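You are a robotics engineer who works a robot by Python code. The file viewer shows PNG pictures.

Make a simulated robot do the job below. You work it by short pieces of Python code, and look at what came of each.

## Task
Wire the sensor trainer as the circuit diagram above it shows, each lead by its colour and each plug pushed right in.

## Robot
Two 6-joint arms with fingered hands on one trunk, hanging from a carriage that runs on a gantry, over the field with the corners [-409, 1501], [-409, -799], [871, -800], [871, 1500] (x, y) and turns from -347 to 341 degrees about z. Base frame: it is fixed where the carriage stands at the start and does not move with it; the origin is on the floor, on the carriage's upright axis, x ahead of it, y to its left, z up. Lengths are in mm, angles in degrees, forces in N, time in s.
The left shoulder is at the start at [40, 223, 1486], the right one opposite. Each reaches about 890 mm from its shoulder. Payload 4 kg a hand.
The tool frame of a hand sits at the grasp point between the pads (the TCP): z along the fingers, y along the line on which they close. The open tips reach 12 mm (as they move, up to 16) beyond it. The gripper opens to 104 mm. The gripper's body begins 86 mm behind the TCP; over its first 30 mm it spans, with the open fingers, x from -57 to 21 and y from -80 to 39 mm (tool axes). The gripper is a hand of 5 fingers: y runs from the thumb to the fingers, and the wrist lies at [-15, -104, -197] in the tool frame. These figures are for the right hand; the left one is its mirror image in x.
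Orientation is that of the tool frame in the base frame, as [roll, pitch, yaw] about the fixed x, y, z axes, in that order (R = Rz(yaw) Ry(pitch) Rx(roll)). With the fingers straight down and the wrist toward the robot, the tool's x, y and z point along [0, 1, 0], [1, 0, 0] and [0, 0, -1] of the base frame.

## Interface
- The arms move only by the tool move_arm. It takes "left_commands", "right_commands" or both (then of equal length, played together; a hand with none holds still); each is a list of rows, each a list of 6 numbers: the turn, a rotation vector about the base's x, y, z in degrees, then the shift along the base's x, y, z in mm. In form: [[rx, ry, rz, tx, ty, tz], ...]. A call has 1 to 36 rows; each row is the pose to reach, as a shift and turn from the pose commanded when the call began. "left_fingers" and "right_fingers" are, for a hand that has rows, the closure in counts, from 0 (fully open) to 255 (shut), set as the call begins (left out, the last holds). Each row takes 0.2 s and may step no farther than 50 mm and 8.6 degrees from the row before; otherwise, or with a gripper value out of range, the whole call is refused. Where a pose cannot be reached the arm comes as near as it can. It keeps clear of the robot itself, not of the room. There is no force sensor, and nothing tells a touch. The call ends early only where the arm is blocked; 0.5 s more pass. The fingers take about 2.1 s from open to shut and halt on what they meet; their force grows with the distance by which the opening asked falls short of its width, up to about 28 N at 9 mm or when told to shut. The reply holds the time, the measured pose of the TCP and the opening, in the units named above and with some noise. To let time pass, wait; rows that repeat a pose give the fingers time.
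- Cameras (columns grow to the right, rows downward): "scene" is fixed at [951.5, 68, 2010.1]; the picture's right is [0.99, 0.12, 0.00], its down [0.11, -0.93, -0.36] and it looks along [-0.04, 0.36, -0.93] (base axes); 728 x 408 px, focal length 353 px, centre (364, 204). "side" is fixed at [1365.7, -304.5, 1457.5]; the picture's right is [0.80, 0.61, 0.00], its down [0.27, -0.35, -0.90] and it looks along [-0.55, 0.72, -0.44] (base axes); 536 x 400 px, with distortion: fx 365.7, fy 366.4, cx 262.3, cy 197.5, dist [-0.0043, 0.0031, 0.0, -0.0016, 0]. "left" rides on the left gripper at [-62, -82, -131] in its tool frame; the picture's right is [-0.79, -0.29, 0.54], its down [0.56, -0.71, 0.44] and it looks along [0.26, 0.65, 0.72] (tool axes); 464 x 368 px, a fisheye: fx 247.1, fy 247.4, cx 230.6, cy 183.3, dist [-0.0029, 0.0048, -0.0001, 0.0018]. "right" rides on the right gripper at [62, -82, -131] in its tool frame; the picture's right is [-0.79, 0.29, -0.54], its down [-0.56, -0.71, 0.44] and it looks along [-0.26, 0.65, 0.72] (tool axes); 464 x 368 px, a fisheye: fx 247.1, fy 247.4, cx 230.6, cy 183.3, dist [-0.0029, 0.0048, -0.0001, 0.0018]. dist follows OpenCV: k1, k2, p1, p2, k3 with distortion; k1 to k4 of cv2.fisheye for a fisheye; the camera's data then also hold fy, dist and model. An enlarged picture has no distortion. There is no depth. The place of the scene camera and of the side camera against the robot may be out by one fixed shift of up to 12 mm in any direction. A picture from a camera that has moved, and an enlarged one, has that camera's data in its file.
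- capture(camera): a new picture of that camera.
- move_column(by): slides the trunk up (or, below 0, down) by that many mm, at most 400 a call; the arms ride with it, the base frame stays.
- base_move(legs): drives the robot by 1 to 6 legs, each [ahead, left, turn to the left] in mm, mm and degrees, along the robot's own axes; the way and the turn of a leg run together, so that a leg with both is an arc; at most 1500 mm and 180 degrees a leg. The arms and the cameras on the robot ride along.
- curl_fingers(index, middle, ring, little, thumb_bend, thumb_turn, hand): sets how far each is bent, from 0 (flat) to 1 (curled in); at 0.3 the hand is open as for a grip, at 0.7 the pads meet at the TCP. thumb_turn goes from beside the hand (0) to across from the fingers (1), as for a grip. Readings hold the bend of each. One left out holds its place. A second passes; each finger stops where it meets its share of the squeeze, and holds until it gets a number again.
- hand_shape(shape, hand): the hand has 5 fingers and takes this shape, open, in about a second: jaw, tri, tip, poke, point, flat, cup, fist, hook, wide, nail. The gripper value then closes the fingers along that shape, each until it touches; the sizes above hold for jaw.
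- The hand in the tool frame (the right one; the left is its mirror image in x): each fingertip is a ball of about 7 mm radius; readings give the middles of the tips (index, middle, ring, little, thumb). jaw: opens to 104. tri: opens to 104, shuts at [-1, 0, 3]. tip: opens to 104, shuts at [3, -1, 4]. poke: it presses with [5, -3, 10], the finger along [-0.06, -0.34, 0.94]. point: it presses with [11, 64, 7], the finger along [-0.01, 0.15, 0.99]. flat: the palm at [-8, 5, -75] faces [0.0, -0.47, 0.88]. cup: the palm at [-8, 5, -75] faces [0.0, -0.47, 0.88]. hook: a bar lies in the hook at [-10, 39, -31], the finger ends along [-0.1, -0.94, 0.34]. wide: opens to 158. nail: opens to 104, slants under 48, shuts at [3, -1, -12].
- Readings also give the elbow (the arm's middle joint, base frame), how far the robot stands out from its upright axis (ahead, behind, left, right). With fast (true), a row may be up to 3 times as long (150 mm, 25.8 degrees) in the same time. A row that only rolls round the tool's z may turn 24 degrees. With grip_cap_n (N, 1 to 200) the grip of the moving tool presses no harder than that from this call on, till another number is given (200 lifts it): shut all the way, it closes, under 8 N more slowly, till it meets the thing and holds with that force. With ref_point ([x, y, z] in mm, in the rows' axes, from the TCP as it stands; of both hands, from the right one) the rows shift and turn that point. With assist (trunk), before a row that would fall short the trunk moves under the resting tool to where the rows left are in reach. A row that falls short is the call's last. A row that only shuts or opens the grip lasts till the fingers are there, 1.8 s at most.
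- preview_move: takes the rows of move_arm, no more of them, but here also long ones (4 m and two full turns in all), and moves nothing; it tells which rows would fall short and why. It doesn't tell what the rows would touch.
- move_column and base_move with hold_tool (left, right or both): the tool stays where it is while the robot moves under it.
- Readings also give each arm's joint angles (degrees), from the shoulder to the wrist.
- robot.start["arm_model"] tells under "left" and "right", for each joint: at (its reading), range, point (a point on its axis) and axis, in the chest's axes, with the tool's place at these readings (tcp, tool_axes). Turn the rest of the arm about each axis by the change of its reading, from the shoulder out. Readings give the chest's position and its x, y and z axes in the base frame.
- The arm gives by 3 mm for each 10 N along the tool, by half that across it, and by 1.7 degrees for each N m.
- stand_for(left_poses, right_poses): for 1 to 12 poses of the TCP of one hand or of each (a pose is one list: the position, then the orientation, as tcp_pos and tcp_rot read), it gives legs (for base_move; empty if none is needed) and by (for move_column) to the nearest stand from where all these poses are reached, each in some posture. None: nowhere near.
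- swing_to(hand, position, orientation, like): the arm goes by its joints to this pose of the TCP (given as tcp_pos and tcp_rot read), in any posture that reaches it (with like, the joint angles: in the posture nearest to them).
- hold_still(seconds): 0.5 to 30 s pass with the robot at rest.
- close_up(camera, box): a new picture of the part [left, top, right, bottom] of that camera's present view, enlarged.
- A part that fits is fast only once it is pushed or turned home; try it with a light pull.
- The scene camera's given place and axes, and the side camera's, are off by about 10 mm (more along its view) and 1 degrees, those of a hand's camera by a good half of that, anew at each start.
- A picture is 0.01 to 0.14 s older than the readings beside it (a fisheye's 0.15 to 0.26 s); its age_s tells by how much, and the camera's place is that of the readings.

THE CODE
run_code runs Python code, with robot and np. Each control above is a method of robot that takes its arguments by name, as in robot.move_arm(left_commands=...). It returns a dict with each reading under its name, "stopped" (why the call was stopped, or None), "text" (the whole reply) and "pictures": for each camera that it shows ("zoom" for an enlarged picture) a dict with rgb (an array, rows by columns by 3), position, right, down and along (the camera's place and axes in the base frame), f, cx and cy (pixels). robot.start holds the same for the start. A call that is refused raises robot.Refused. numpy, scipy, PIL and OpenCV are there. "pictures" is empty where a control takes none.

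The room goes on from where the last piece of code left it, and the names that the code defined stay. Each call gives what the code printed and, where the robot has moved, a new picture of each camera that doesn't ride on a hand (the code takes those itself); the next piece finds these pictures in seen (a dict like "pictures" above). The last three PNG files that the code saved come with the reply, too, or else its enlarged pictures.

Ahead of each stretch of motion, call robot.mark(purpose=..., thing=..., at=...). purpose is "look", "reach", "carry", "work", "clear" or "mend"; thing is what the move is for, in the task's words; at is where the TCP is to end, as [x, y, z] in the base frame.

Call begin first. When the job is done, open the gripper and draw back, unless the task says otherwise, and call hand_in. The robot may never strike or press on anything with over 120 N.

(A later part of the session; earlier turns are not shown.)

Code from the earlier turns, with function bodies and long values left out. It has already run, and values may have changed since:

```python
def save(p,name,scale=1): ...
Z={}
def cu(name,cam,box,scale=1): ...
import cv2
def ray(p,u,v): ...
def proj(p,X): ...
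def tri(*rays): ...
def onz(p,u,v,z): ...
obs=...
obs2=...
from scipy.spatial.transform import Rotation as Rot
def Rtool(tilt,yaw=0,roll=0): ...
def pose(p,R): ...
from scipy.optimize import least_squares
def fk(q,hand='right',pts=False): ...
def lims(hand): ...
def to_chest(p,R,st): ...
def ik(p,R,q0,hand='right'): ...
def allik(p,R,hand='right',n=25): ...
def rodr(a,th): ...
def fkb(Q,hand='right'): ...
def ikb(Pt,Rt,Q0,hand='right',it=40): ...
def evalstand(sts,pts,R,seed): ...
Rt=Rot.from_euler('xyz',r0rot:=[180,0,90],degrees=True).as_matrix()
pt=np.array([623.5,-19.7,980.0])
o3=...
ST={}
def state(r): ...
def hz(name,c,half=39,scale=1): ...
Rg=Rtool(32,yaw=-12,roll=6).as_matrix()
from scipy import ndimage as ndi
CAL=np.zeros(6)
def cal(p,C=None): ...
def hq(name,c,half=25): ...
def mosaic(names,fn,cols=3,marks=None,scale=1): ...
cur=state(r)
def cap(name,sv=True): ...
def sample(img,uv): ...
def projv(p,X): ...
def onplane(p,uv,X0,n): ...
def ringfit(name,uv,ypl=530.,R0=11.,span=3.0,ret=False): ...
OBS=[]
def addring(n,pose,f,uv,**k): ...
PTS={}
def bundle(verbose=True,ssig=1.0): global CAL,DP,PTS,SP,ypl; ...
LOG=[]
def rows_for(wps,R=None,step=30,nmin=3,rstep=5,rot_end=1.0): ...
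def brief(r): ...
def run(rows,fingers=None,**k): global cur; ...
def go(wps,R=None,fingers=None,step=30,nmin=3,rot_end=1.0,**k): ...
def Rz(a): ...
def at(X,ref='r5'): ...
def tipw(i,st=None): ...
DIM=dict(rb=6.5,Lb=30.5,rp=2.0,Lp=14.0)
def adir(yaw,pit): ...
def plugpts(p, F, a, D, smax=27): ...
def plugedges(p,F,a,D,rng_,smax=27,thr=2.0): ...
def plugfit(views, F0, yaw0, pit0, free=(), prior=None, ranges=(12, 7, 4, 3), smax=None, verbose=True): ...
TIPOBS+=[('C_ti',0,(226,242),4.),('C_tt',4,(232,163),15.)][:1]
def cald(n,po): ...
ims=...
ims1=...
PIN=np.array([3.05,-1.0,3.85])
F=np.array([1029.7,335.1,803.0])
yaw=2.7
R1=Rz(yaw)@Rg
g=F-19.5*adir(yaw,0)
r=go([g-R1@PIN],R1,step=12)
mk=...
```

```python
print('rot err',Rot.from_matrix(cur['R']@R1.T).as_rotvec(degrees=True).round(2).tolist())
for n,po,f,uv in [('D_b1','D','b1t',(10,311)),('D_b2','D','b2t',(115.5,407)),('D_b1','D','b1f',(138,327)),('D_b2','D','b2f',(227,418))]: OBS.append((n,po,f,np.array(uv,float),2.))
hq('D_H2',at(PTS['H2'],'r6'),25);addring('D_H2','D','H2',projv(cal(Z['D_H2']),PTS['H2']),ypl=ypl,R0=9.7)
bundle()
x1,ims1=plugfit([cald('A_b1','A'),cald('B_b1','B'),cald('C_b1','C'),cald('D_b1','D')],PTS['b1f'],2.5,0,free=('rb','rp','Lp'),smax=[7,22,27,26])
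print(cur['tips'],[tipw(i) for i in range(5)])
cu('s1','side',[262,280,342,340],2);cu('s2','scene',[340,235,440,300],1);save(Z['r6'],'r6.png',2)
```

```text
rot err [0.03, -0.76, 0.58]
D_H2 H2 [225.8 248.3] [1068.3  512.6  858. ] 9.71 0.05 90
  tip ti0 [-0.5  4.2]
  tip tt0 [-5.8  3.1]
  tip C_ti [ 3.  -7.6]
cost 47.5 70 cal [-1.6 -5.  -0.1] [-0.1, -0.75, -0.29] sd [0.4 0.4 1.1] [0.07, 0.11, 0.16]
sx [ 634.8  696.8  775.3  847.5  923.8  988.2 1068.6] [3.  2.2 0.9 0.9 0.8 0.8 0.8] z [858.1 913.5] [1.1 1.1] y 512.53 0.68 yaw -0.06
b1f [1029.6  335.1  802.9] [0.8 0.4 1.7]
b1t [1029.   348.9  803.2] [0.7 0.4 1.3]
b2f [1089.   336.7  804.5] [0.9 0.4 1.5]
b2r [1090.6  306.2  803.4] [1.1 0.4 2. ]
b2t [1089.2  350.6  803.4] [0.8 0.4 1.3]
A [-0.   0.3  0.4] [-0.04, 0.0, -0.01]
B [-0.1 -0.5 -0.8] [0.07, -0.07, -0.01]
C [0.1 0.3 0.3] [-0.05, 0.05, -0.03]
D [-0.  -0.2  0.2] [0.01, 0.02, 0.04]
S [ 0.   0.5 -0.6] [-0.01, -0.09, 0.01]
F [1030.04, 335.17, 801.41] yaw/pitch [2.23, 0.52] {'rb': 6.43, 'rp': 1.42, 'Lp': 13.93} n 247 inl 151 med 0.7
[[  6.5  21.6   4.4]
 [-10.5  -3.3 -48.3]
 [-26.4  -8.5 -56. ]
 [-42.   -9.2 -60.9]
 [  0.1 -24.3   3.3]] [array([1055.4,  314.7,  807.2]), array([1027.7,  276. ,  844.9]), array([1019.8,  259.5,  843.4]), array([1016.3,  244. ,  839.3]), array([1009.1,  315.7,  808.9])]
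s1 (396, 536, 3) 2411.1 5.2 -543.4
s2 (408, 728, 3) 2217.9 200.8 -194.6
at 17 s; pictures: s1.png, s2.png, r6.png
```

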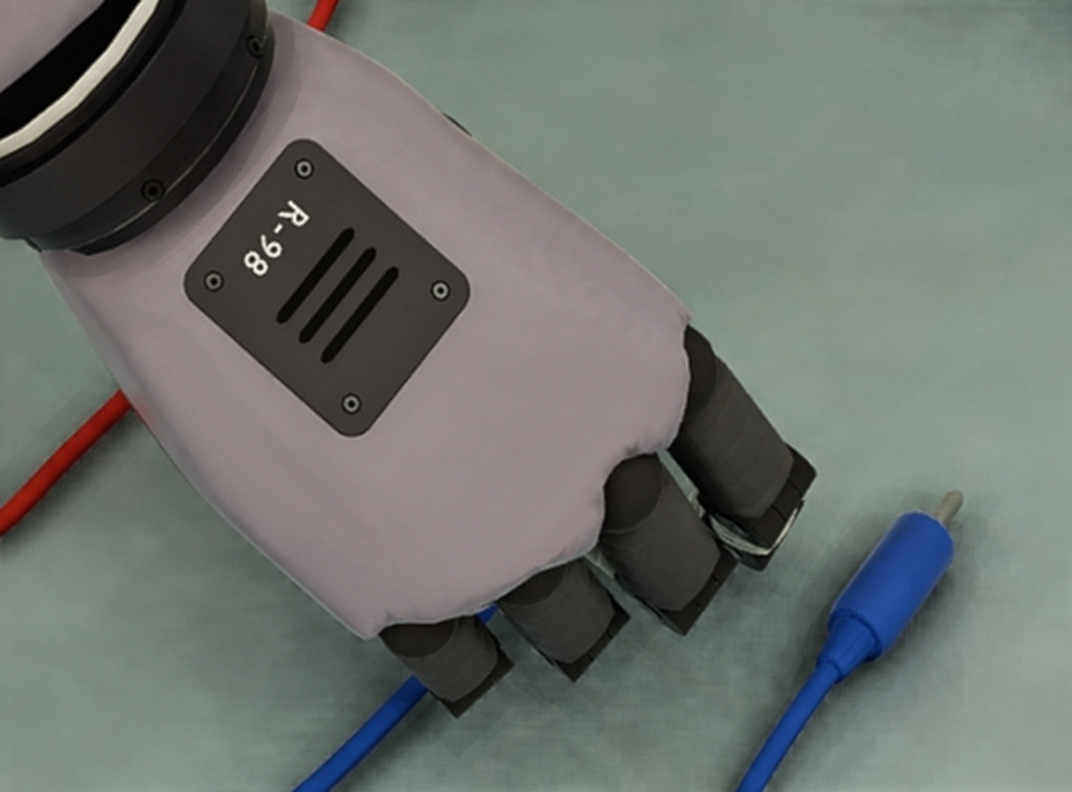

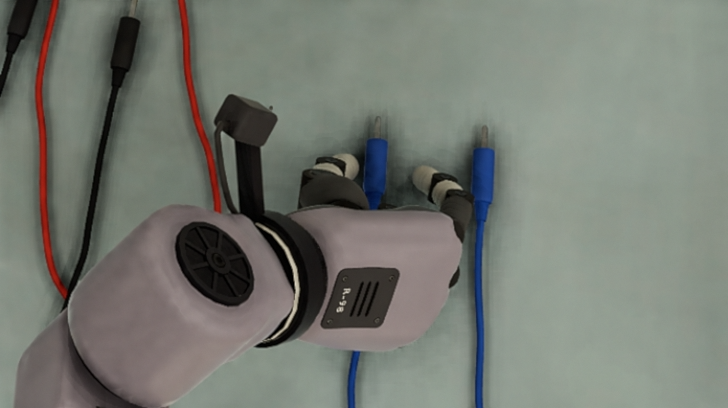

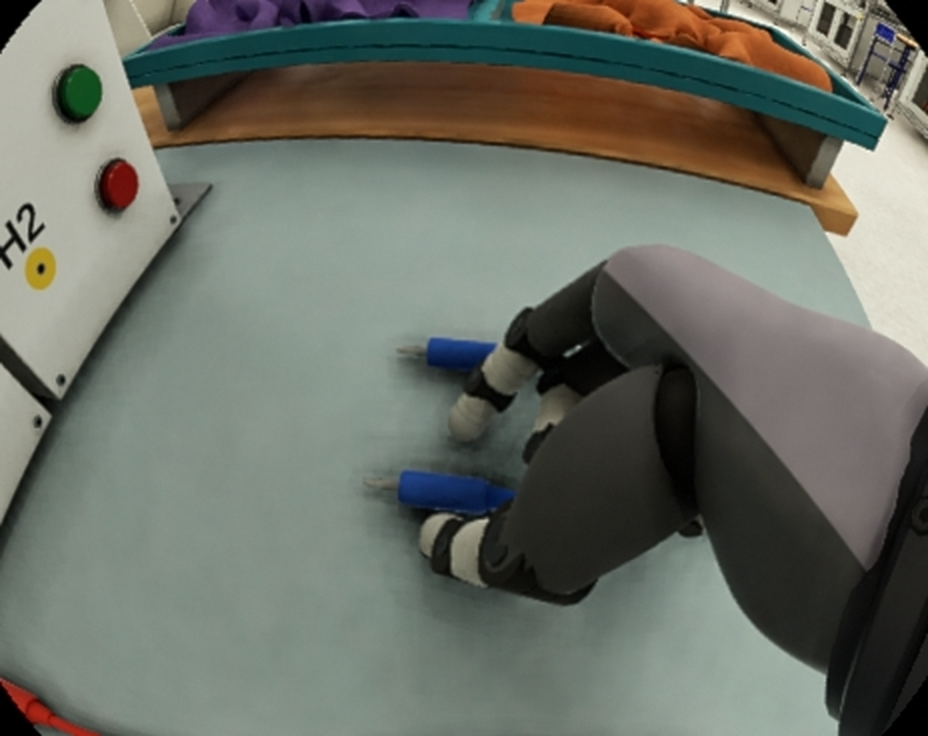

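```python
print(LOG[0][1]['tips']);print(LOG[1][1]['tips']);print(r['right_bend'], r['right_elbow'])
print(LOG[1][0])
x1,ims1=plugfit([cald('D_b1','D')],[1029.7,335.1,803],2.5,0,prior=lambda x:[x[4]/0.05],smax=[26])
mosaic(ims1,'m.png',cols=1)
# refit fixed cameras to the calibrated sockets
def fitfixed(obslist,cam):
    def f(C):
        r=[]
        for n,ft,uv in obslist: r+=list(projv(cal(Z[n],C),PTS[ft] if isinstance(ft,str) else ft)-uv)
        return np.r_[r,C[:3]/20,C[3:]/np.radians(2)]
    s=least_squares(f,np.zeros(6),x_scale='jac');print(cam,s.x[:3],np.degrees(s.x[3:]),np.abs(s.fun[:-6]).max());return s.x
good=['BU','BK','I1','I2','Q1','Q2','H1','H2']
CS=fitfixed([(obs[k][0][0],k,obs[k][0][1:]) for k in good]+[('sc5','b1t',(286,88)),('sc5','b2t',(459,102))],'scene')
CD=fitfixed([(obs[k][1][0],k,obs[k][1][1:]) for k in good]+[('sd3','b1t',(361,261)),('sd3','b2t',(450,301))],'side')
def calf(n): return cal(Z[n],CS if Z[n]['position'][2]>1900 else CD)
for k,o in o3.items():
    X,e=tri(*[ray(calf(n),u,v) for n,u,v in o]); print(k,Rt.T@(X-pt),np.round(e,1))
for k in ['24','0','BN','red1tip','bk1tip','bk2tip']:
    print(k,*tri(*[ray(calf(n),u,v) for n,u,v in obs[k]]))
for k in ['modTL','modTR','boardBR','sensor','y1tip','y2tip','tblcorner']:
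    print(k,*tri(*[ray(calf(n),u,v) for n,u,v in obs2[k]]))
```

```text
[[  6.8  21.8   4.2]
 [-10.5  -3.3 -48.3]
 [-26.4  -8.5 -56. ]
 [-42.   -9.2 -60.9]
 [ -0.3 -24.3   3.3]]
[[  6.5  21.6   4.4]
 [-10.5  -3.3 -48.3]
 [-26.4  -8.5 -56. ]
 [-42.   -9.2 -60.9]
 [  0.1 -24.3   3.3]]
[0.6, 0.93, 0.95, 0.96, 0.57, 1.0] [895.8, -71.8, 1116.9]
[[0.03713601370734457, -0.014752256328208965, 0.12488315607260106, 0.10121525104386819, -0.3744882405381986, -6.677560613358651], [0.09583487408346984, -0.038070338911507004, 0.32227911244542207, 0.261200647854821, -0.966421265905069, -17.232414486086896], [0.15453373445959512, -0.06138842149480504, 0.5196750688182431, 0.4211860446660012, -1.5583542912719395, -27.78726835881514], [0.19166974816693969, -0.07614067782301401, 0.6445582248908441, 0.5224012957098694, -1.932842531810138, -34.46482897217379]]
F [1028.43, 334.36, 805.46] yaw/pitch [1.64, -0.01] {} n 77 inl 65 med 0.22
scene [  0.8  -5.6 -26.8] [-0.6  0.5  0.2] 0.7301364635912364
side [-5.5 -1.2 -9.2] [0.7 0.3 0.2] 0.463331721168629
nail [11.8 62.6  7.1] [0. 0.]
scrA [  -6.     0.7 -111.6] [0.3 0.3]
scrB [ -30.3    0.6 -111.9] [0.1 0.1]
midPIP [-10.   38.7 -28. ] [0.6 0.6]
ringPIP [-29.7  30.9 -32.7] [0.7 0.7]
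litPIP [-49.2  24.7 -43.6] [0.8 0.8]
idxPIP [ 11.1  48.5 -36. ] [1.3 1.3]
24 [636.4 512.8 913.6] [0.044373349588786054, 0.04437334958875352]
0 [636.5 512.6 858.3] [0.10360275368824792, 0.10360275368859552]
BN [775.1 512.7 913.5] [0.01120939401516412, 0.011209394015161491]
red1tip [844.8 471.4 803.2] [0.6252168740262651, 0.6252168740264422]
bk1tip [826.2 414.5 803.8] [0.4097784578313464, 0.40977845783124034]
bk2tip [884.2 402.8 802.9] [0.5786568587277243, 0.578656858727546]
modTL [599.5 514.1 991.4] [0.6582329234916289, 0.6582329234916192]
modTR [734.5 513.4 992.7] [0.6745592751106755, 0.6745592751108181]
boardBR [1134.9  566.8 1009.8] [1.6290840490588956, 1.6290840490590424]
sensor [847.7 492.9 921. ] [0.27779421654896336, 0.2777942165491731]
y1tip [550.9 450.1 803.2] [0.20239932320113435, 0.20239932320114415]
y2tip [611.  450.2 803. ] [0.1822873184886204, 0.18228731848878785]
tblcorner [483.8  83.3 792.1] [0.7213403571180836, 0.7213403571179805]
at 17 s; pictures: m.png
```

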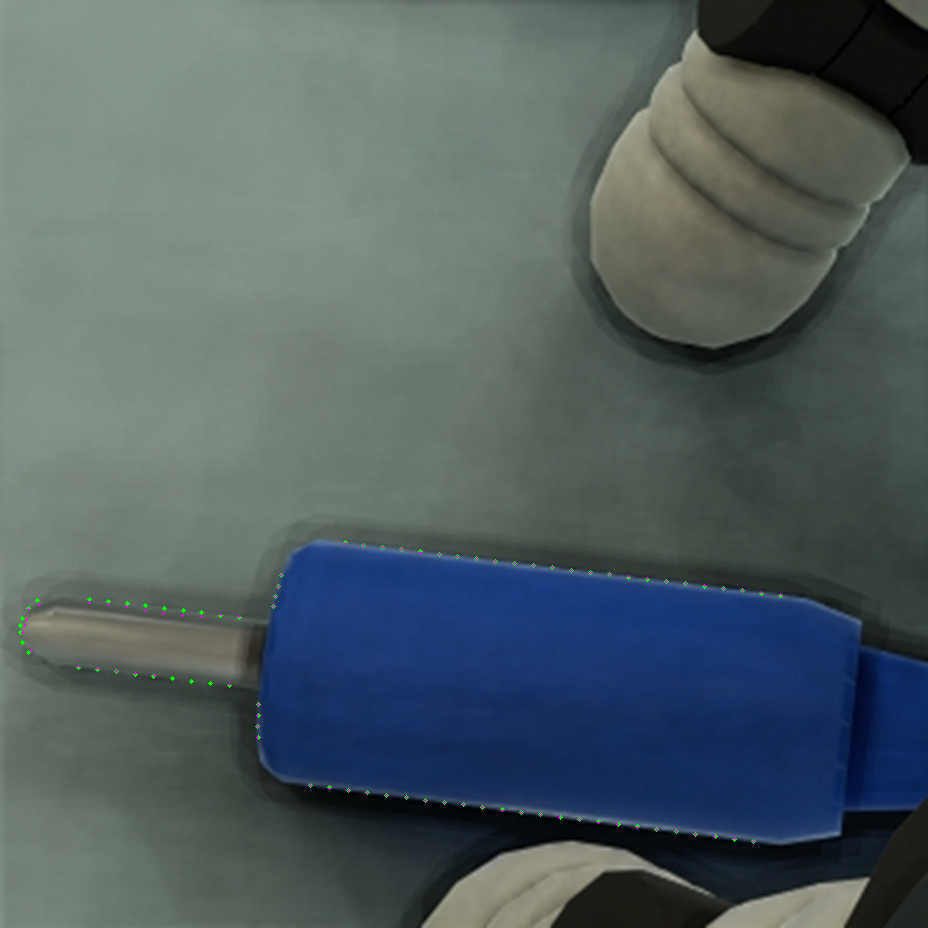

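```python
r=run([[0,0,0,0,0,3.0]]*6,fingers=255,grip_cap_n=6)
print(tipw(0),tipw(4))
hq('E_b1',(215,240),34);save(Z['E_b1'],'m.png',2)
cu('s2','scene',[355,235,425,275],1);
```

```text
t 19.0 p [1031.   309.9  811.2] rot [-173.2, -31.8, 77.7] w 1.1 tips [6.3 8.  5.6] [  0.  -13.4   3.9] q [-26.  43.   0.  81.  -6. -51. 150.] chest z 1361.7 stopped None
  ! right joints allow a turn about the tool's z of: [60.0, -40.0]
[1040.   316.9  809. ] [1017.8  314.   809.3]
s2 (408, 728, 3) 3604.1 98.8 -316.2
at 19 s; pictures: scene, side, m.png, s2.png
```

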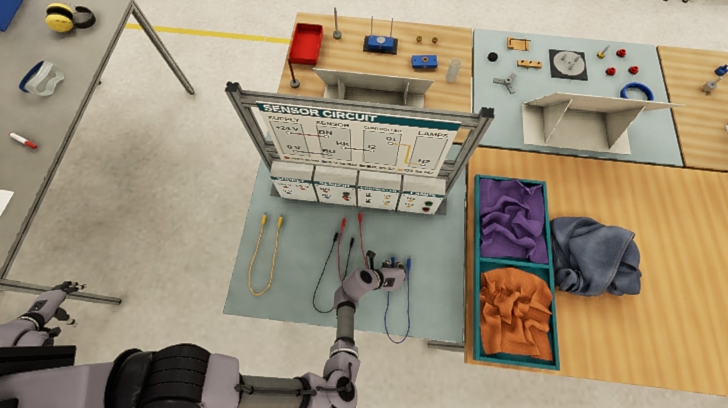

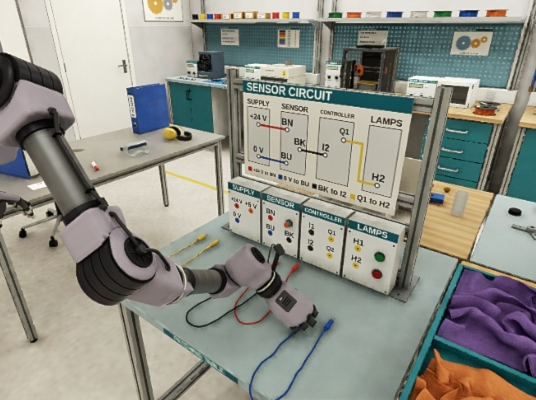

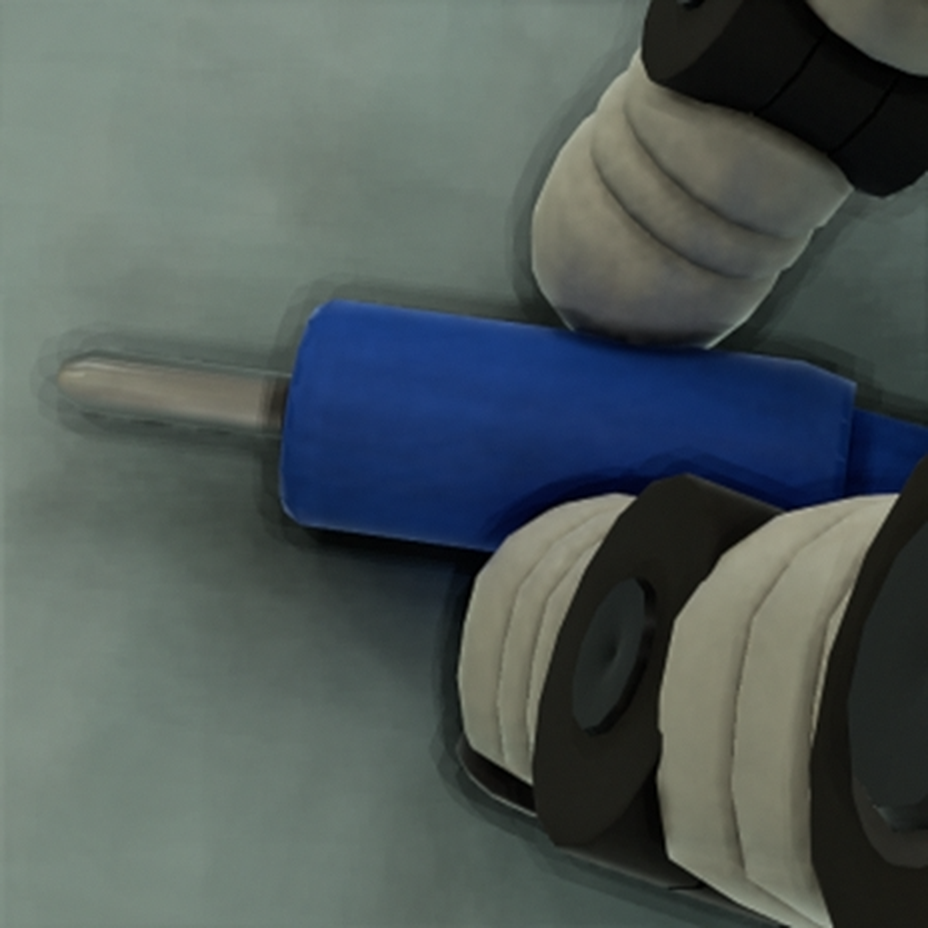

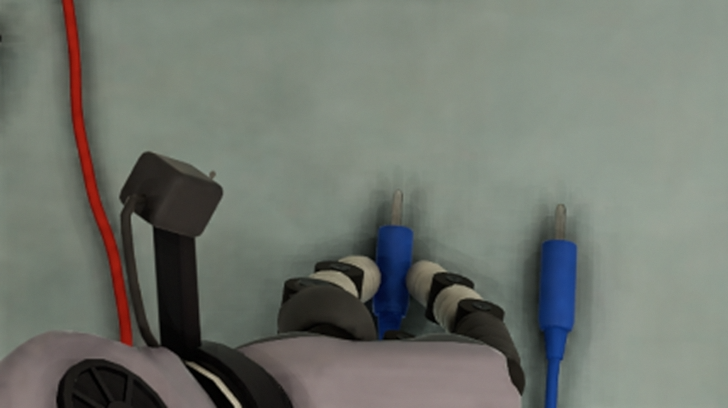

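```python
robot.mark(purpose="carry",thing="blue lead's first plug to socket BU",at=[775,488,863])
r=run([[0,0,0,0,0,0],[0,0,0,0,0,0]],fingers=255,grip_cap_n=20)
hq('F_b1',(215,240),34)
r=go([cur['p']+[-6,4,35]],step=12)
hq('G_b1',(215,240),34)
mk={n:[projv(cal(Z[n]),tipw(i,ST[n])) for i in (0,4)] for n in ['E_b1','F_b1','G_b1']}
mosaic(['E_b1','F_b1','G_b1'],'m.png',marks=mk)
cu('s2','scene',[355,230,425,270],1);
```

```text
t 19.9 p [1031.8  310.7  811.8] rot [-173.3, -31.9, 77.7] w 4.0 tips [5.8 7.4 3.4] [ -1.9 -10.4   0.8] q [-26.  43.   0.  81.  -6. -52. 150.] chest z 1361.7 stopped None
  ! right joints allow a turn about the tool's z of: [60.0, -40.0]
t 21.2 p [1024.5  314.   844.2] rot [-173.4, -31.8, 77.7] w 0.0 tips [5.7 3.1 3.5] [-0.7 -3.8  2.3] q [-31.  48.   0.  89.  -2. -57. 153.] chest z 1361.4 stopped None
  ! right joints allow a turn about the tool's z of: [40.0, -50.0]
s2 (408, 728, 3) 3604.1 98.8 -265.2
at 21 s; pictures: scene, side, m.png, s2.png
```

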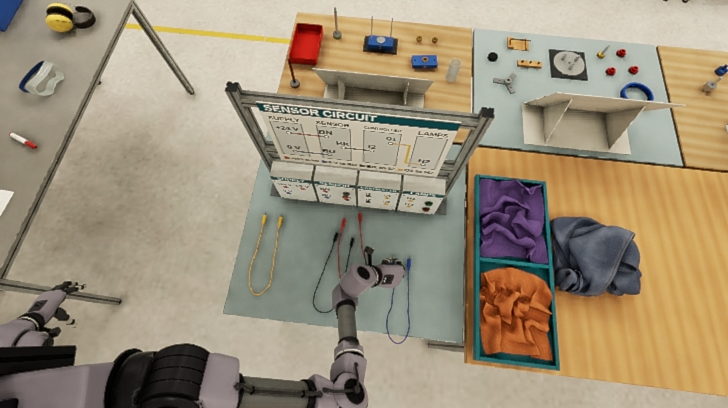

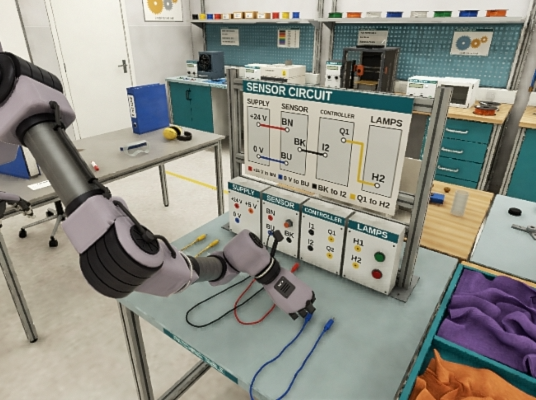

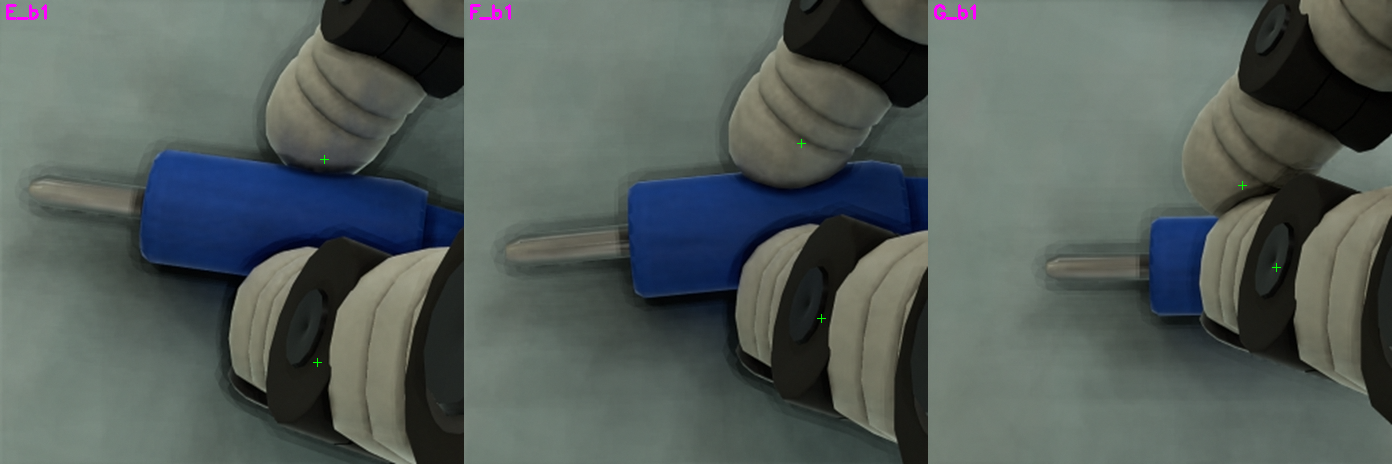

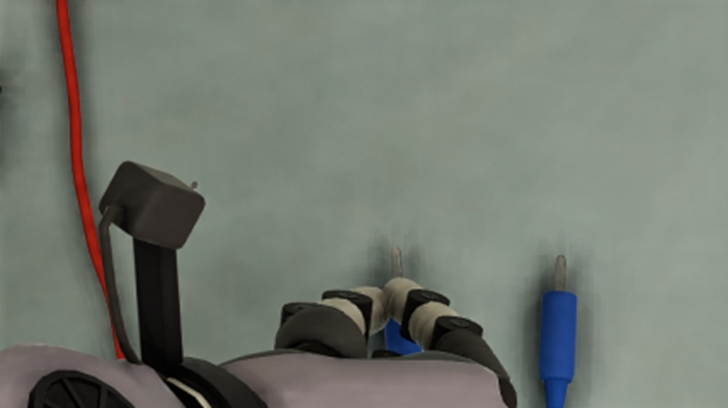

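```python
robot.mark(purpose="mend",thing="blue lead's first plug, gripped anew with the nails",at=[1030,318,800])
r=robot.hand_shape(shape='nail',hand='right');cur=state(r);brief(r);print(cur['tips'])
cap('r7')
hq('H_b1',(222,258),40)
x1,ims1=plugfit([cal(Z['H_b1'])],[1028,335.1,803],10,0,prior=lambda x:[x[4]/0.05,(x[2]-803)/0.02],smax=[26],ranges=(30,20,12,7,4,3))
mosaic(ims1,'m.png',cols=1)
cu('s2','scene',[355,230,425,270],1);
```

```text
t 22.1 p [1024.6  314.   844.5] rot [-173.4, -31.8, 77.7] w 97.4 tips [ 9.8 54.   5.8] [ -0.8 -54.8   3.2] q [-31.  49.   0.  89.  -2. -57. 153.] chest z 1361.4 stopped None
[[  9.8  54.    5.8]
 [ -9.8  -4.1 -47.6]
 [-26.2  -7.8 -55.3]
 [-42.   -9.7 -61.5]
 [ -0.8 -54.8   3.2]]
F [1033.78, 333.19, 803.0] yaw/pitch [9.66, -0.0] {} n 70 inl 64 med 0.6
s2 (408, 728, 3) 3604.1 98.8 -265.2
at 24 s; pictures: scene, side, r7.png, m.png, s2.png
```

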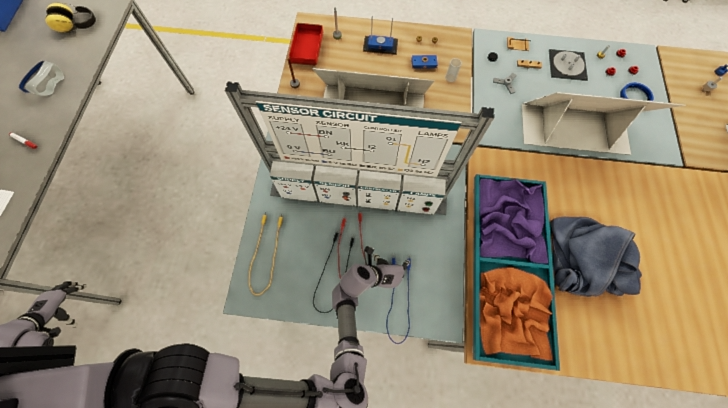

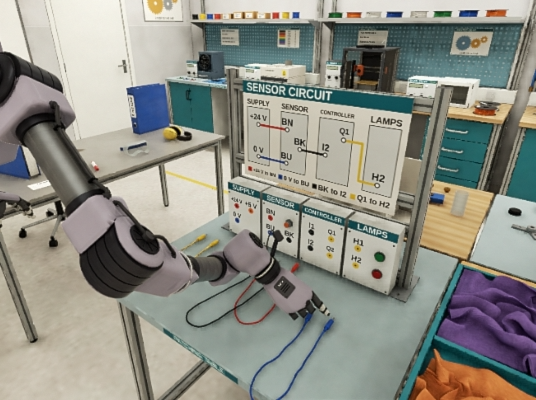

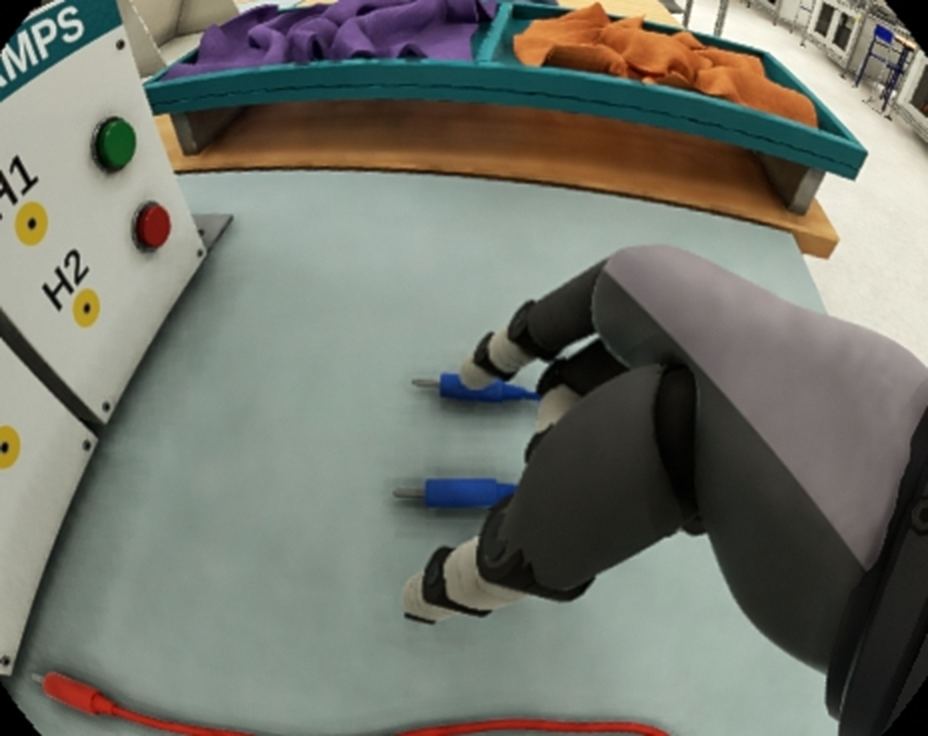

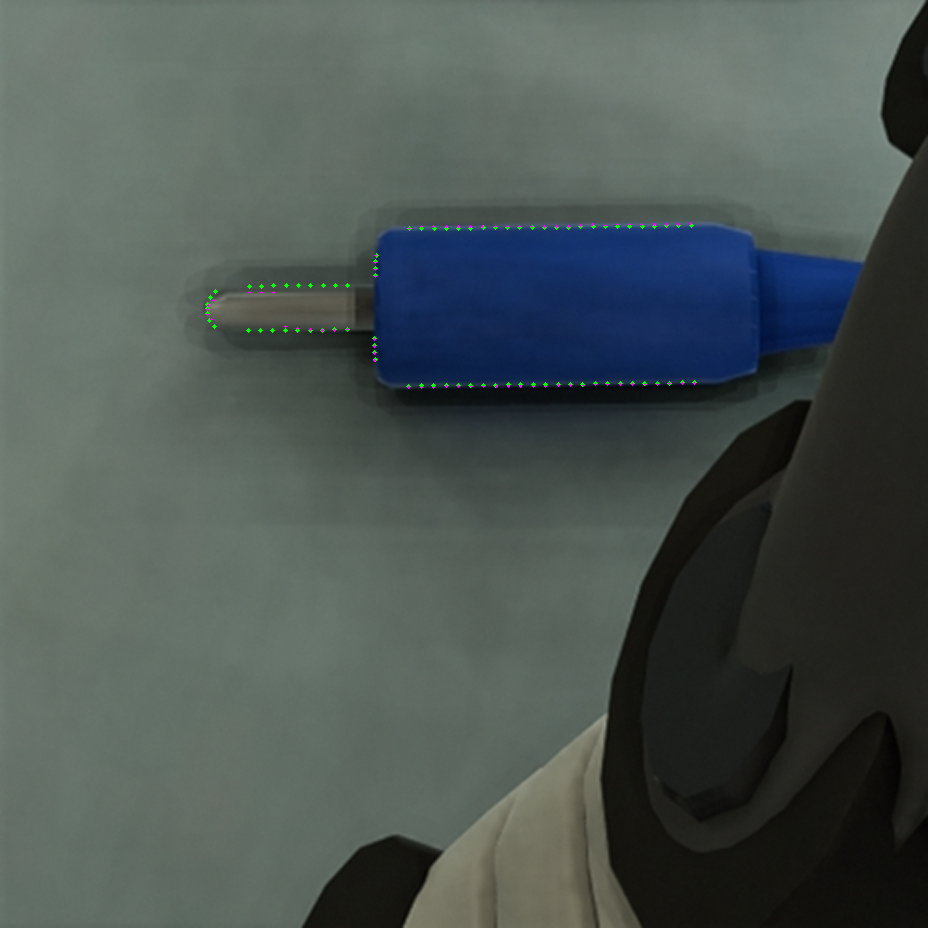

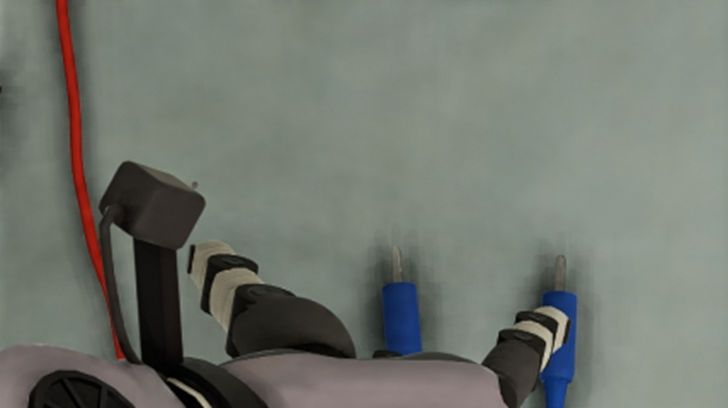

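```python
def fz(name,cam,X,half=14):
    base=cal(Z[cam],CS if cam=='scene' else CD);c=projv(base,X)
    w,h=(half*728/408,half) if cam=='scene' else (half*536/396,half)
    p=robot.close_up(camera=cam,box=[float(v) for v in (c[0]-w,c[1]-h,c[0]+w,c[1]+h)])['pictures']['zoom'];Z[name]=p;ST[name]=cur;return p
def crop(n,c,hw=80,s=3):
    im=np.ascontiguousarray(Z[n]['rgb']).astype(np.uint8);c=np.round(c).astype(int)
    M=np.array([[s,0,-s*(c[0]-hw)],[0,s,-s*(c[1]-hw)]],float)
    return cv2.warpAffine(im,M,(2*hw*s,2*hw*s),flags=cv2.INTER_CUBIC),c-hw
ti=cur['p']+cur['R']@[11.1,57.9,3.0];tt=cur['p']+cur['R']@[0,-59.5,1.7]
fz('n1','side',ti,25);fz('n2','scene',ti,25);fz('n3','scene',tt,25)
cap('r7',False);hq('n4',at(ti,'r7'),25);hq('n5',at(tt,'r7'),25)
ims=[]
for n,X,hw,s in [('n1',ti,58,4),('n2',ti,58,4),('n3',tt,58,4),('n4',ti,232,1),('n5',tt,232,1)]:
    p=calf(n) if n in('n1','n2','n3') else cal(Z[n]);c=projv(p,X);im,o=crop(n,c,hw,s)
    d=np.linalg.norm(X-p['position']);rr=np.linalg.norm(projv(p,X+7*p['right'])-c)
    cv2.circle(im,tuple(((c-o)*s).round().astype(int).tolist()),int(round(rr*s)),(0,255,0),1);print(n,p['f'],c,o,rr,ray(p,*c)[1]@cur['R']);ims.append(im)
mosaic(ims,'m.png')
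```

```text
n1 2886.6 [266.5 196.3] [209 138] 23.130940444697753 [ 0.2 -0.3  0.9]
n2 2883.2 [363.9 203.9] [306 146] 16.784007233425 [-0.3  0.2  0.9]
n3 2883.2 [363.8 204.2] [306 146] 16.77704263735925 [-0.3  0.1  0.9]
n4 1731.0 [230.5 233.1] [-2  1] 60.1602486213595 [-0.3  0.7  0.7]
n5 1540.6 [243.7 210.2] [ 12 -22] 84.26715849060717 [-0.4  0.1  0.9]
at 26 s; pictures: m.png
```

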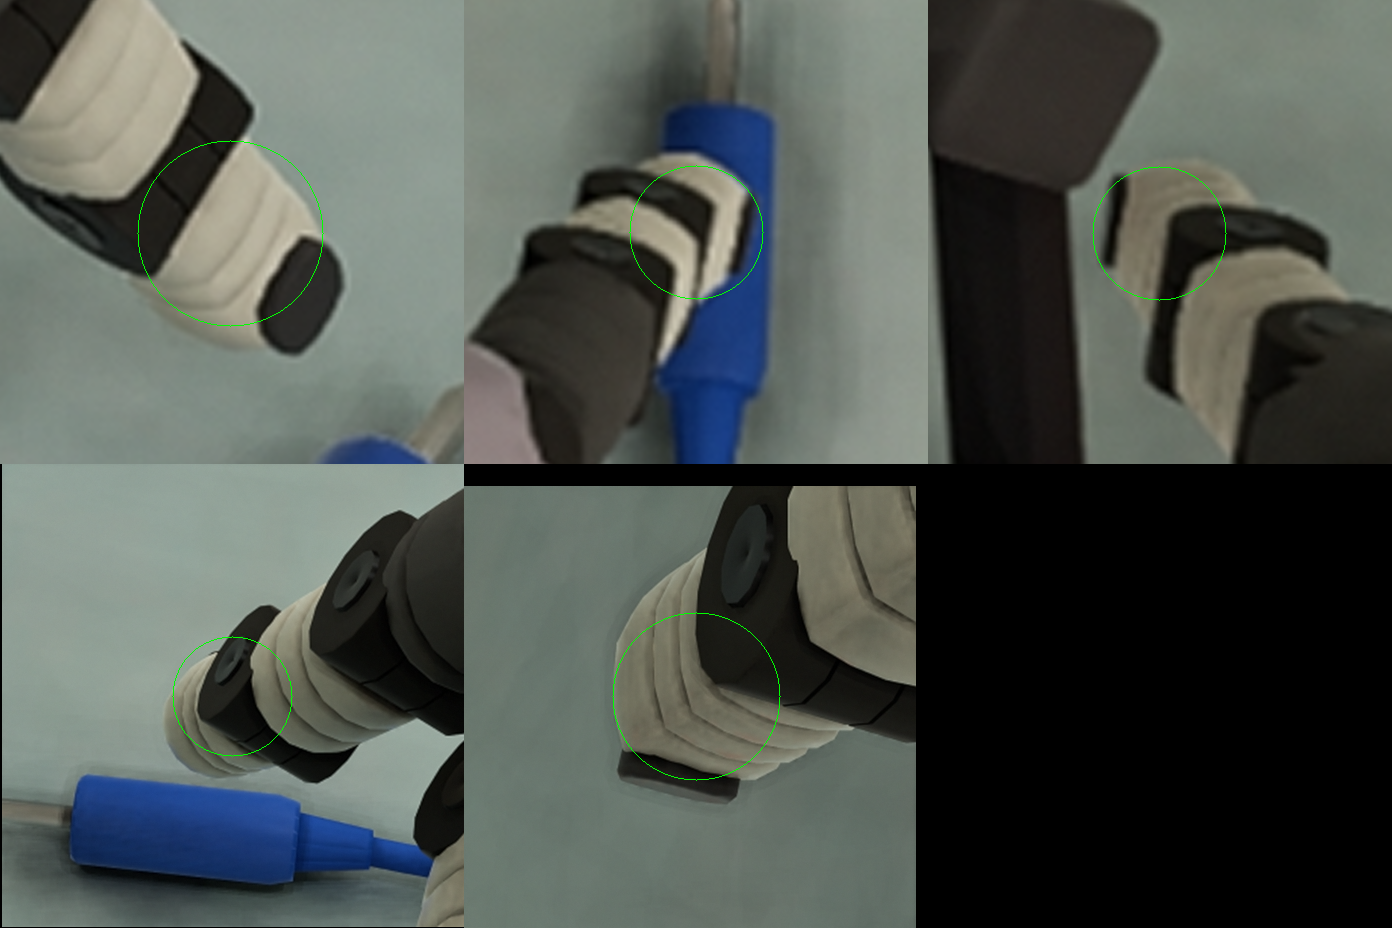

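```python
Rn=Rtool(25,yaw=-8,roll=5).as_matrix()
F=np.array([1033.8,333.2,803.0]);yaw=9.7
R1=Rz(yaw)@Rn
PINn=np.array([3,-1,-9.])
g=F-21.5*adir(yaw,0);g[2]=826
r=go([g-R1@PINn],R1,fingers=200,nmin=8,grip_cap_n=5)
print(cur['tips'],tipw(0),tipw(4),r['right_bend'])
cap('r8');hq('I_b1',(235,245),45);save(Z['I_b1'],'m.png',2)
fz('n2','scene',tipw(0),22);save(Z['n2'],'n2.png',1)
```

```text
t 30.1 p [1037.6  312.4  817.6] rot [-174.1, -24.8, 89.1] w 24.0 tips [  6.5  17.1 -12.7] [ -0.2 -19.2 -12.8] q [-29.  48.   0.  82.   3. -48. 136.] chest z 1361.4 stopped None
  ! right joints allow a turn about the tool's z of: [120.0, -30.0]
[[  6.5  17.1 -12.7]
 [-10.2  -4.1 -46.6]
 [-26.2  -7.8 -55.3]
 [-42.   -9.3 -62.1]
 [ -0.2 -19.2 -12.8]] [1055.9  313.5  830.2] [1019.7  306.3  830.9] [0.72, 0.93, 0.95, 0.96, 0.5, 1.0]
at 30 s; pictures: scene, side, r8.png, m.png, n2.png
```

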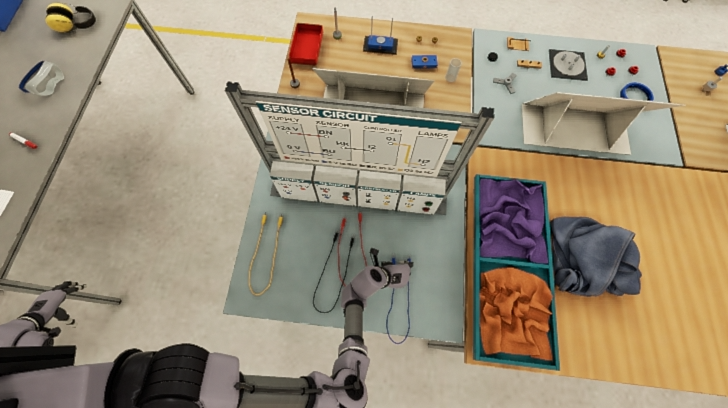

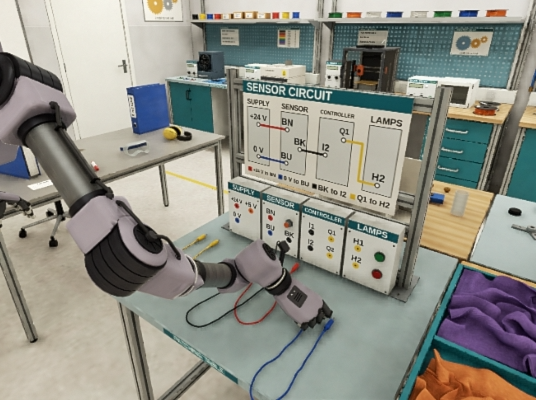

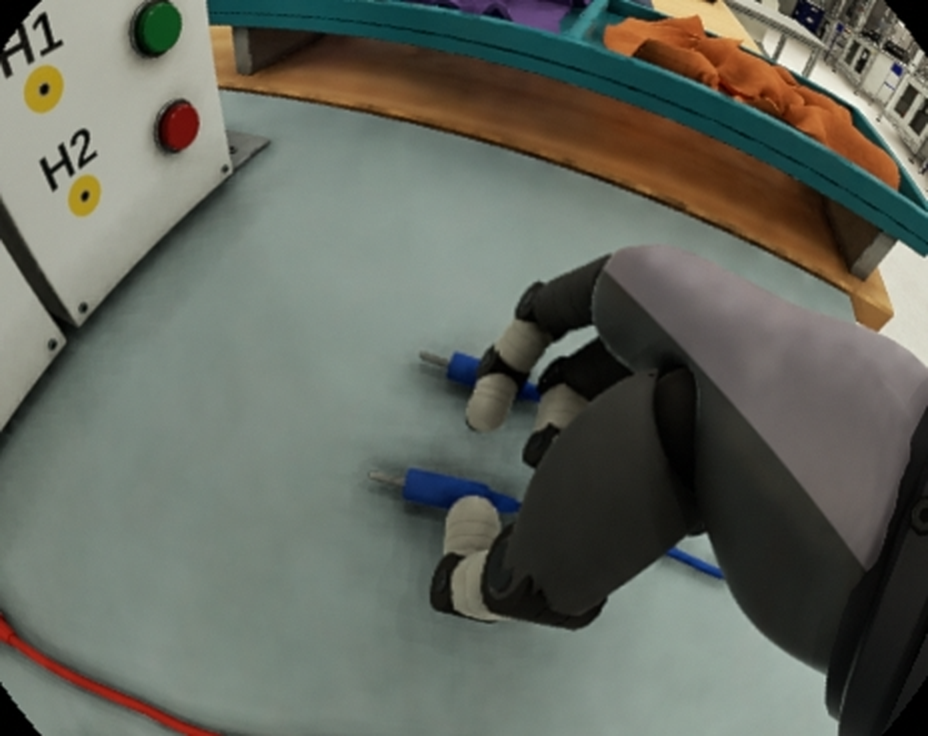

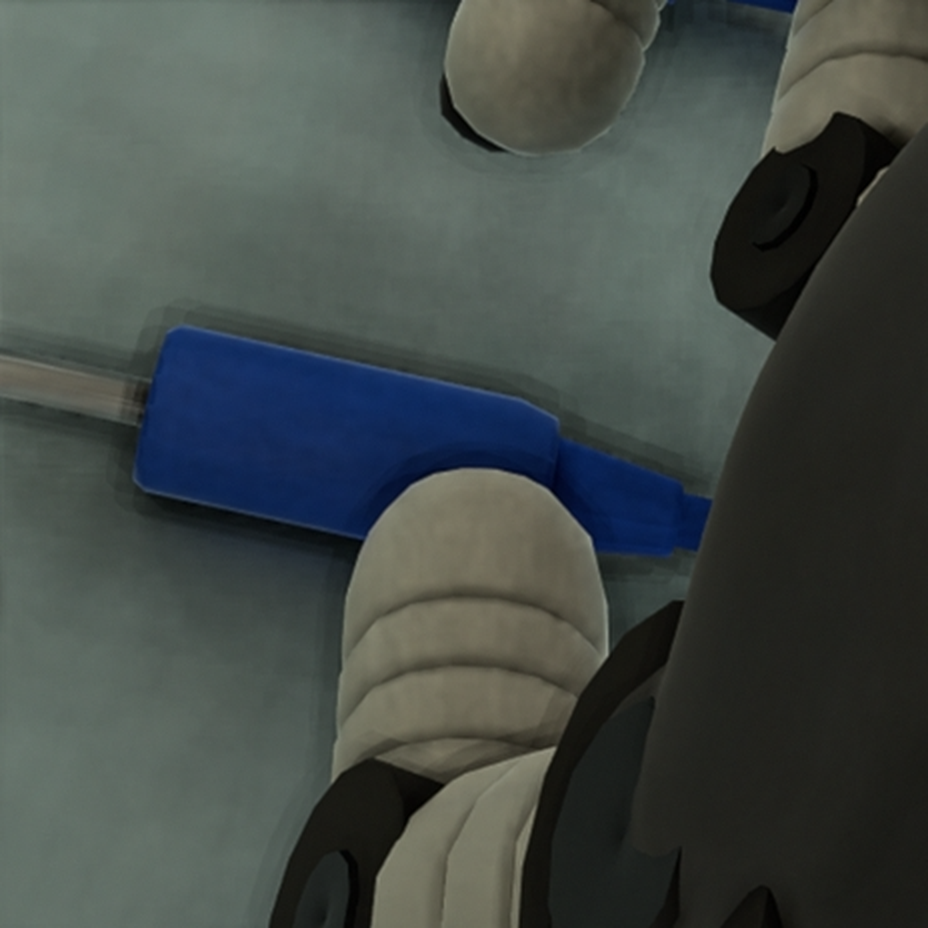

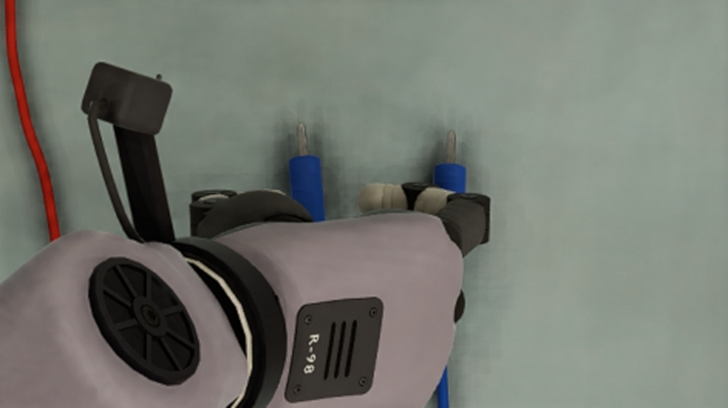

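```python
edges={'mid':(((488,165),(477,211)),((277,267),(322,246)),-10),'ring':(((451,223),(437,269)),((212,274),(255,254)),-30),'lit':(((408,288),(390,329)),((138,264),(181,250)),-49.5)}
KN={}
for k,(e1,e2,x) in edges.items():
    A=[];b=[]
    for n,e in (('h3',e1),('h4',e2)):
        p=calf(n);o,d1=ray(p,*e[0]);o,d2=ray(p,*e[1]);o=Rt.T@(o-pt);nn=Rt.T@np.cross(d1,d2);nn/=np.linalg.norm(nn)
        if nn[1]<0: nn=-nn
        A.append(nn[1:]);b.append(nn@o-8.5-nn[0]*x)
    yz=np.linalg.solve(A,b);KN[k]=np.r_[x,yz];print(k,KN[k],np.array(A).round(2).tolist())
p=cal(Z['I_b1'])
for i in (0,4): print(i,projv(p,tipw(i))*2,np.linalg.norm(tipw(i)-p['position']),p['f'])
for xx in (-2,-1,0):
    print('mid DIP screw',cur['R'].T@(onplane(p,(392,103),cur['p']+cur['R']@[xx,0,0],cur['R'][:,0])-cur['p']))
c=projv(calf('n2'),tipw(0));print('scene idx',c)
o1,d1=ray(p,272,29);print('index stereo',cur['R'].T@(tri((o1,d1),ray(calf('n2'),376,198))[0]-cur['p']))
for th in (15,20,22,25):
    R=Rtool(th,yaw=-8,roll=4).as_matrix();zz=R[2]
    print(th,'tips',[round(zz@t-8,1) for t in cur['tips'][[0,4]]],{k:round(zz@v-8.5*np.hypot(zz[1],zz[2])-8.5*zz[0],1) for k,v in KN.items()},'cam',R@(np.array([66.1,-78.9,-132.3])-[3,-1,-11]))
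hq('I_m',(272,218),35);save(Z['I_m'],'m.png',2)
```

```text
mid [-10.   34.6 -27.1] [[0.96, 0.26], [0.54, 0.84]]
ring [-30.   26.3 -31.3] [[0.96, 0.26], [0.54, 0.84]]
lit [-49.5  18.4 -42.5] [[0.94, 0.25], [0.49, 0.86]]
0 [559.   87.8] 164.36874700823867 1161.5
4 [488.5 607.2] 148.99739847473288 1161.5
mid DIP screw [ -2.    5.1 -30.9]
mid DIP screw [ -1.    3.9 -32.4]
mid DIP screw [  0.    2.6 -34. ]
scene idx [364.4 203.7]
index stereo [ 7.5 21.6 -9.1]
15 tips [np.float64(4.7), np.float64(5.6)] {'mid': np.float64(10.8), 'ring': np.float64(10.2), 'lit': np.float64(16.5)} cam [-63.6  38.8 138.6]
20 tips [np.float64(4.9), np.float64(5.3)] {'mid': np.float64(8.7), 'ring': np.float64(6.4), 'lit': np.float64(10.8)} cam [-65.1  27.1 140.7]
22 tips [np.float64(5.0), np.float64(5.1)] {'mid': np.float64(7.9), 'ring': np.float64(4.8), 'lit': np.float64(8.5)} cam [-65.7  22.4 141.2]
25 tips [np.float64(5.0), np.float64(4.8)] {'mid': np.float64(6.6), 'ring': np.float64(2.5), 'lit': np.float64(5.0)} cam [-66.7  15.4 141.7]
at 30 s; pictures: m.png
```

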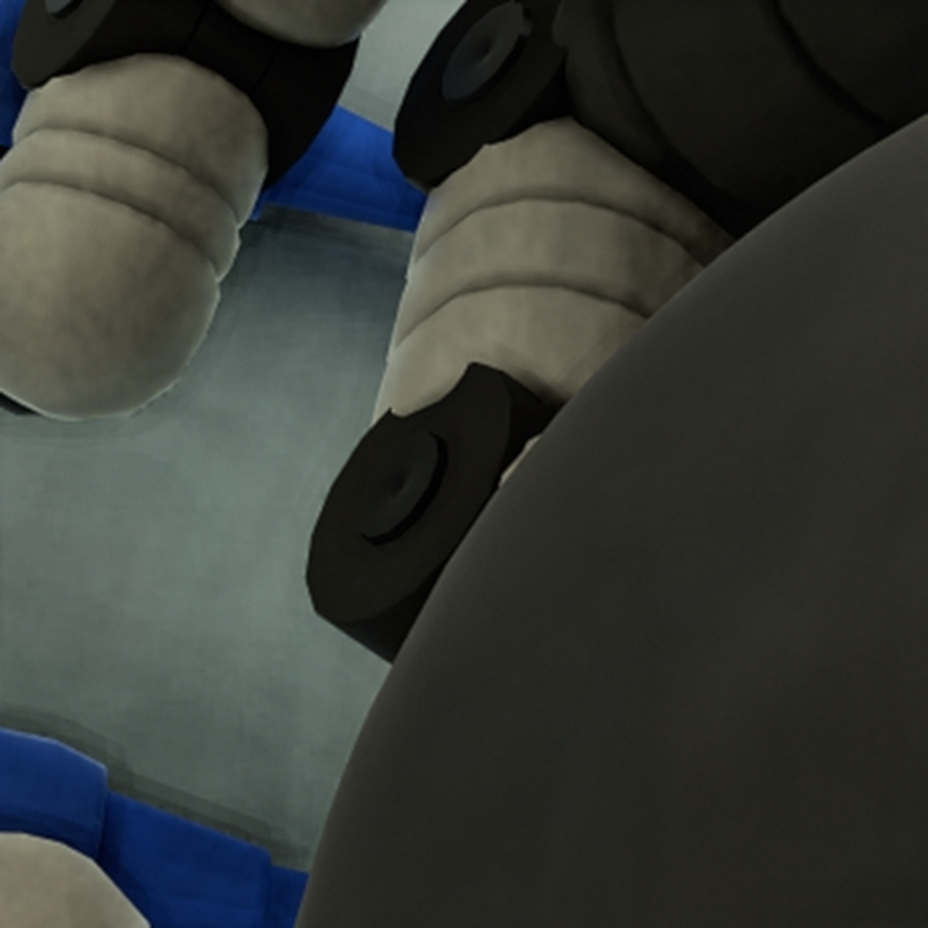

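```python
PINn=np.array([3.15,-1.05,-12.7])
Rn=Rtool(22,yaw=-8,roll=4).as_matrix();R1=Rz(yaw)@Rn
a=adir(yaw,0);lat=np.array([a[1],-a[0],0])
g=cur['p']+cur['R']@PINn-3*lat+1.5*a
t1=g-[0,0,12]-R1@PINn;t2=g-[0,0,25]-R1@PINn
r=go([t1,t2],R1,step=8,rot_end=0.6)
print('aim',t2,'rot err',Rot.from_matrix(cur['R']@R1.T).as_rotvec(degrees=True).round(2).tolist(),tipw(0),tipw(4));print(cur['tips'])
cap('r8',False);hq('J_b1',(228,232),45);save(Z['J_b1'],'m.png',2)
fz('n2','scene',tipw(0),22);save(Z['n2'],'n2.png',1)
fz('n1','side',tipw(0),35);save(Z['n1'],'n1.png',2)
```

```text
t 31.4 p [1035.   311.2  794.7] rot [-175.9, -22.3, 90.2] w 23.3 tips [  6.5  17.1 -12.7] [ -0.1 -19.7 -14.1] q [-23.  44.   0.  77.   0. -49. 130.] chest z 1361.6 stopped None
  ! right joints allow a turn about the tool's z of: [100.0, -30.0]
aim [1034.7  312.7  792.5] rot err [0.36, -0.2, 0.03] [1053.   312.9  807.8] [1016.4  305.2  809. ]
[[  6.5  17.1 -12.7]
 [-10.2  -4.1 -46.6]
 [-26.2  -7.8 -55.3]
 [-42.   -9.3 -62.1]
 [ -0.1 -19.7 -14.1]]
at 31 s; pictures: scene, side, m.png, n2.png, n1.png
```

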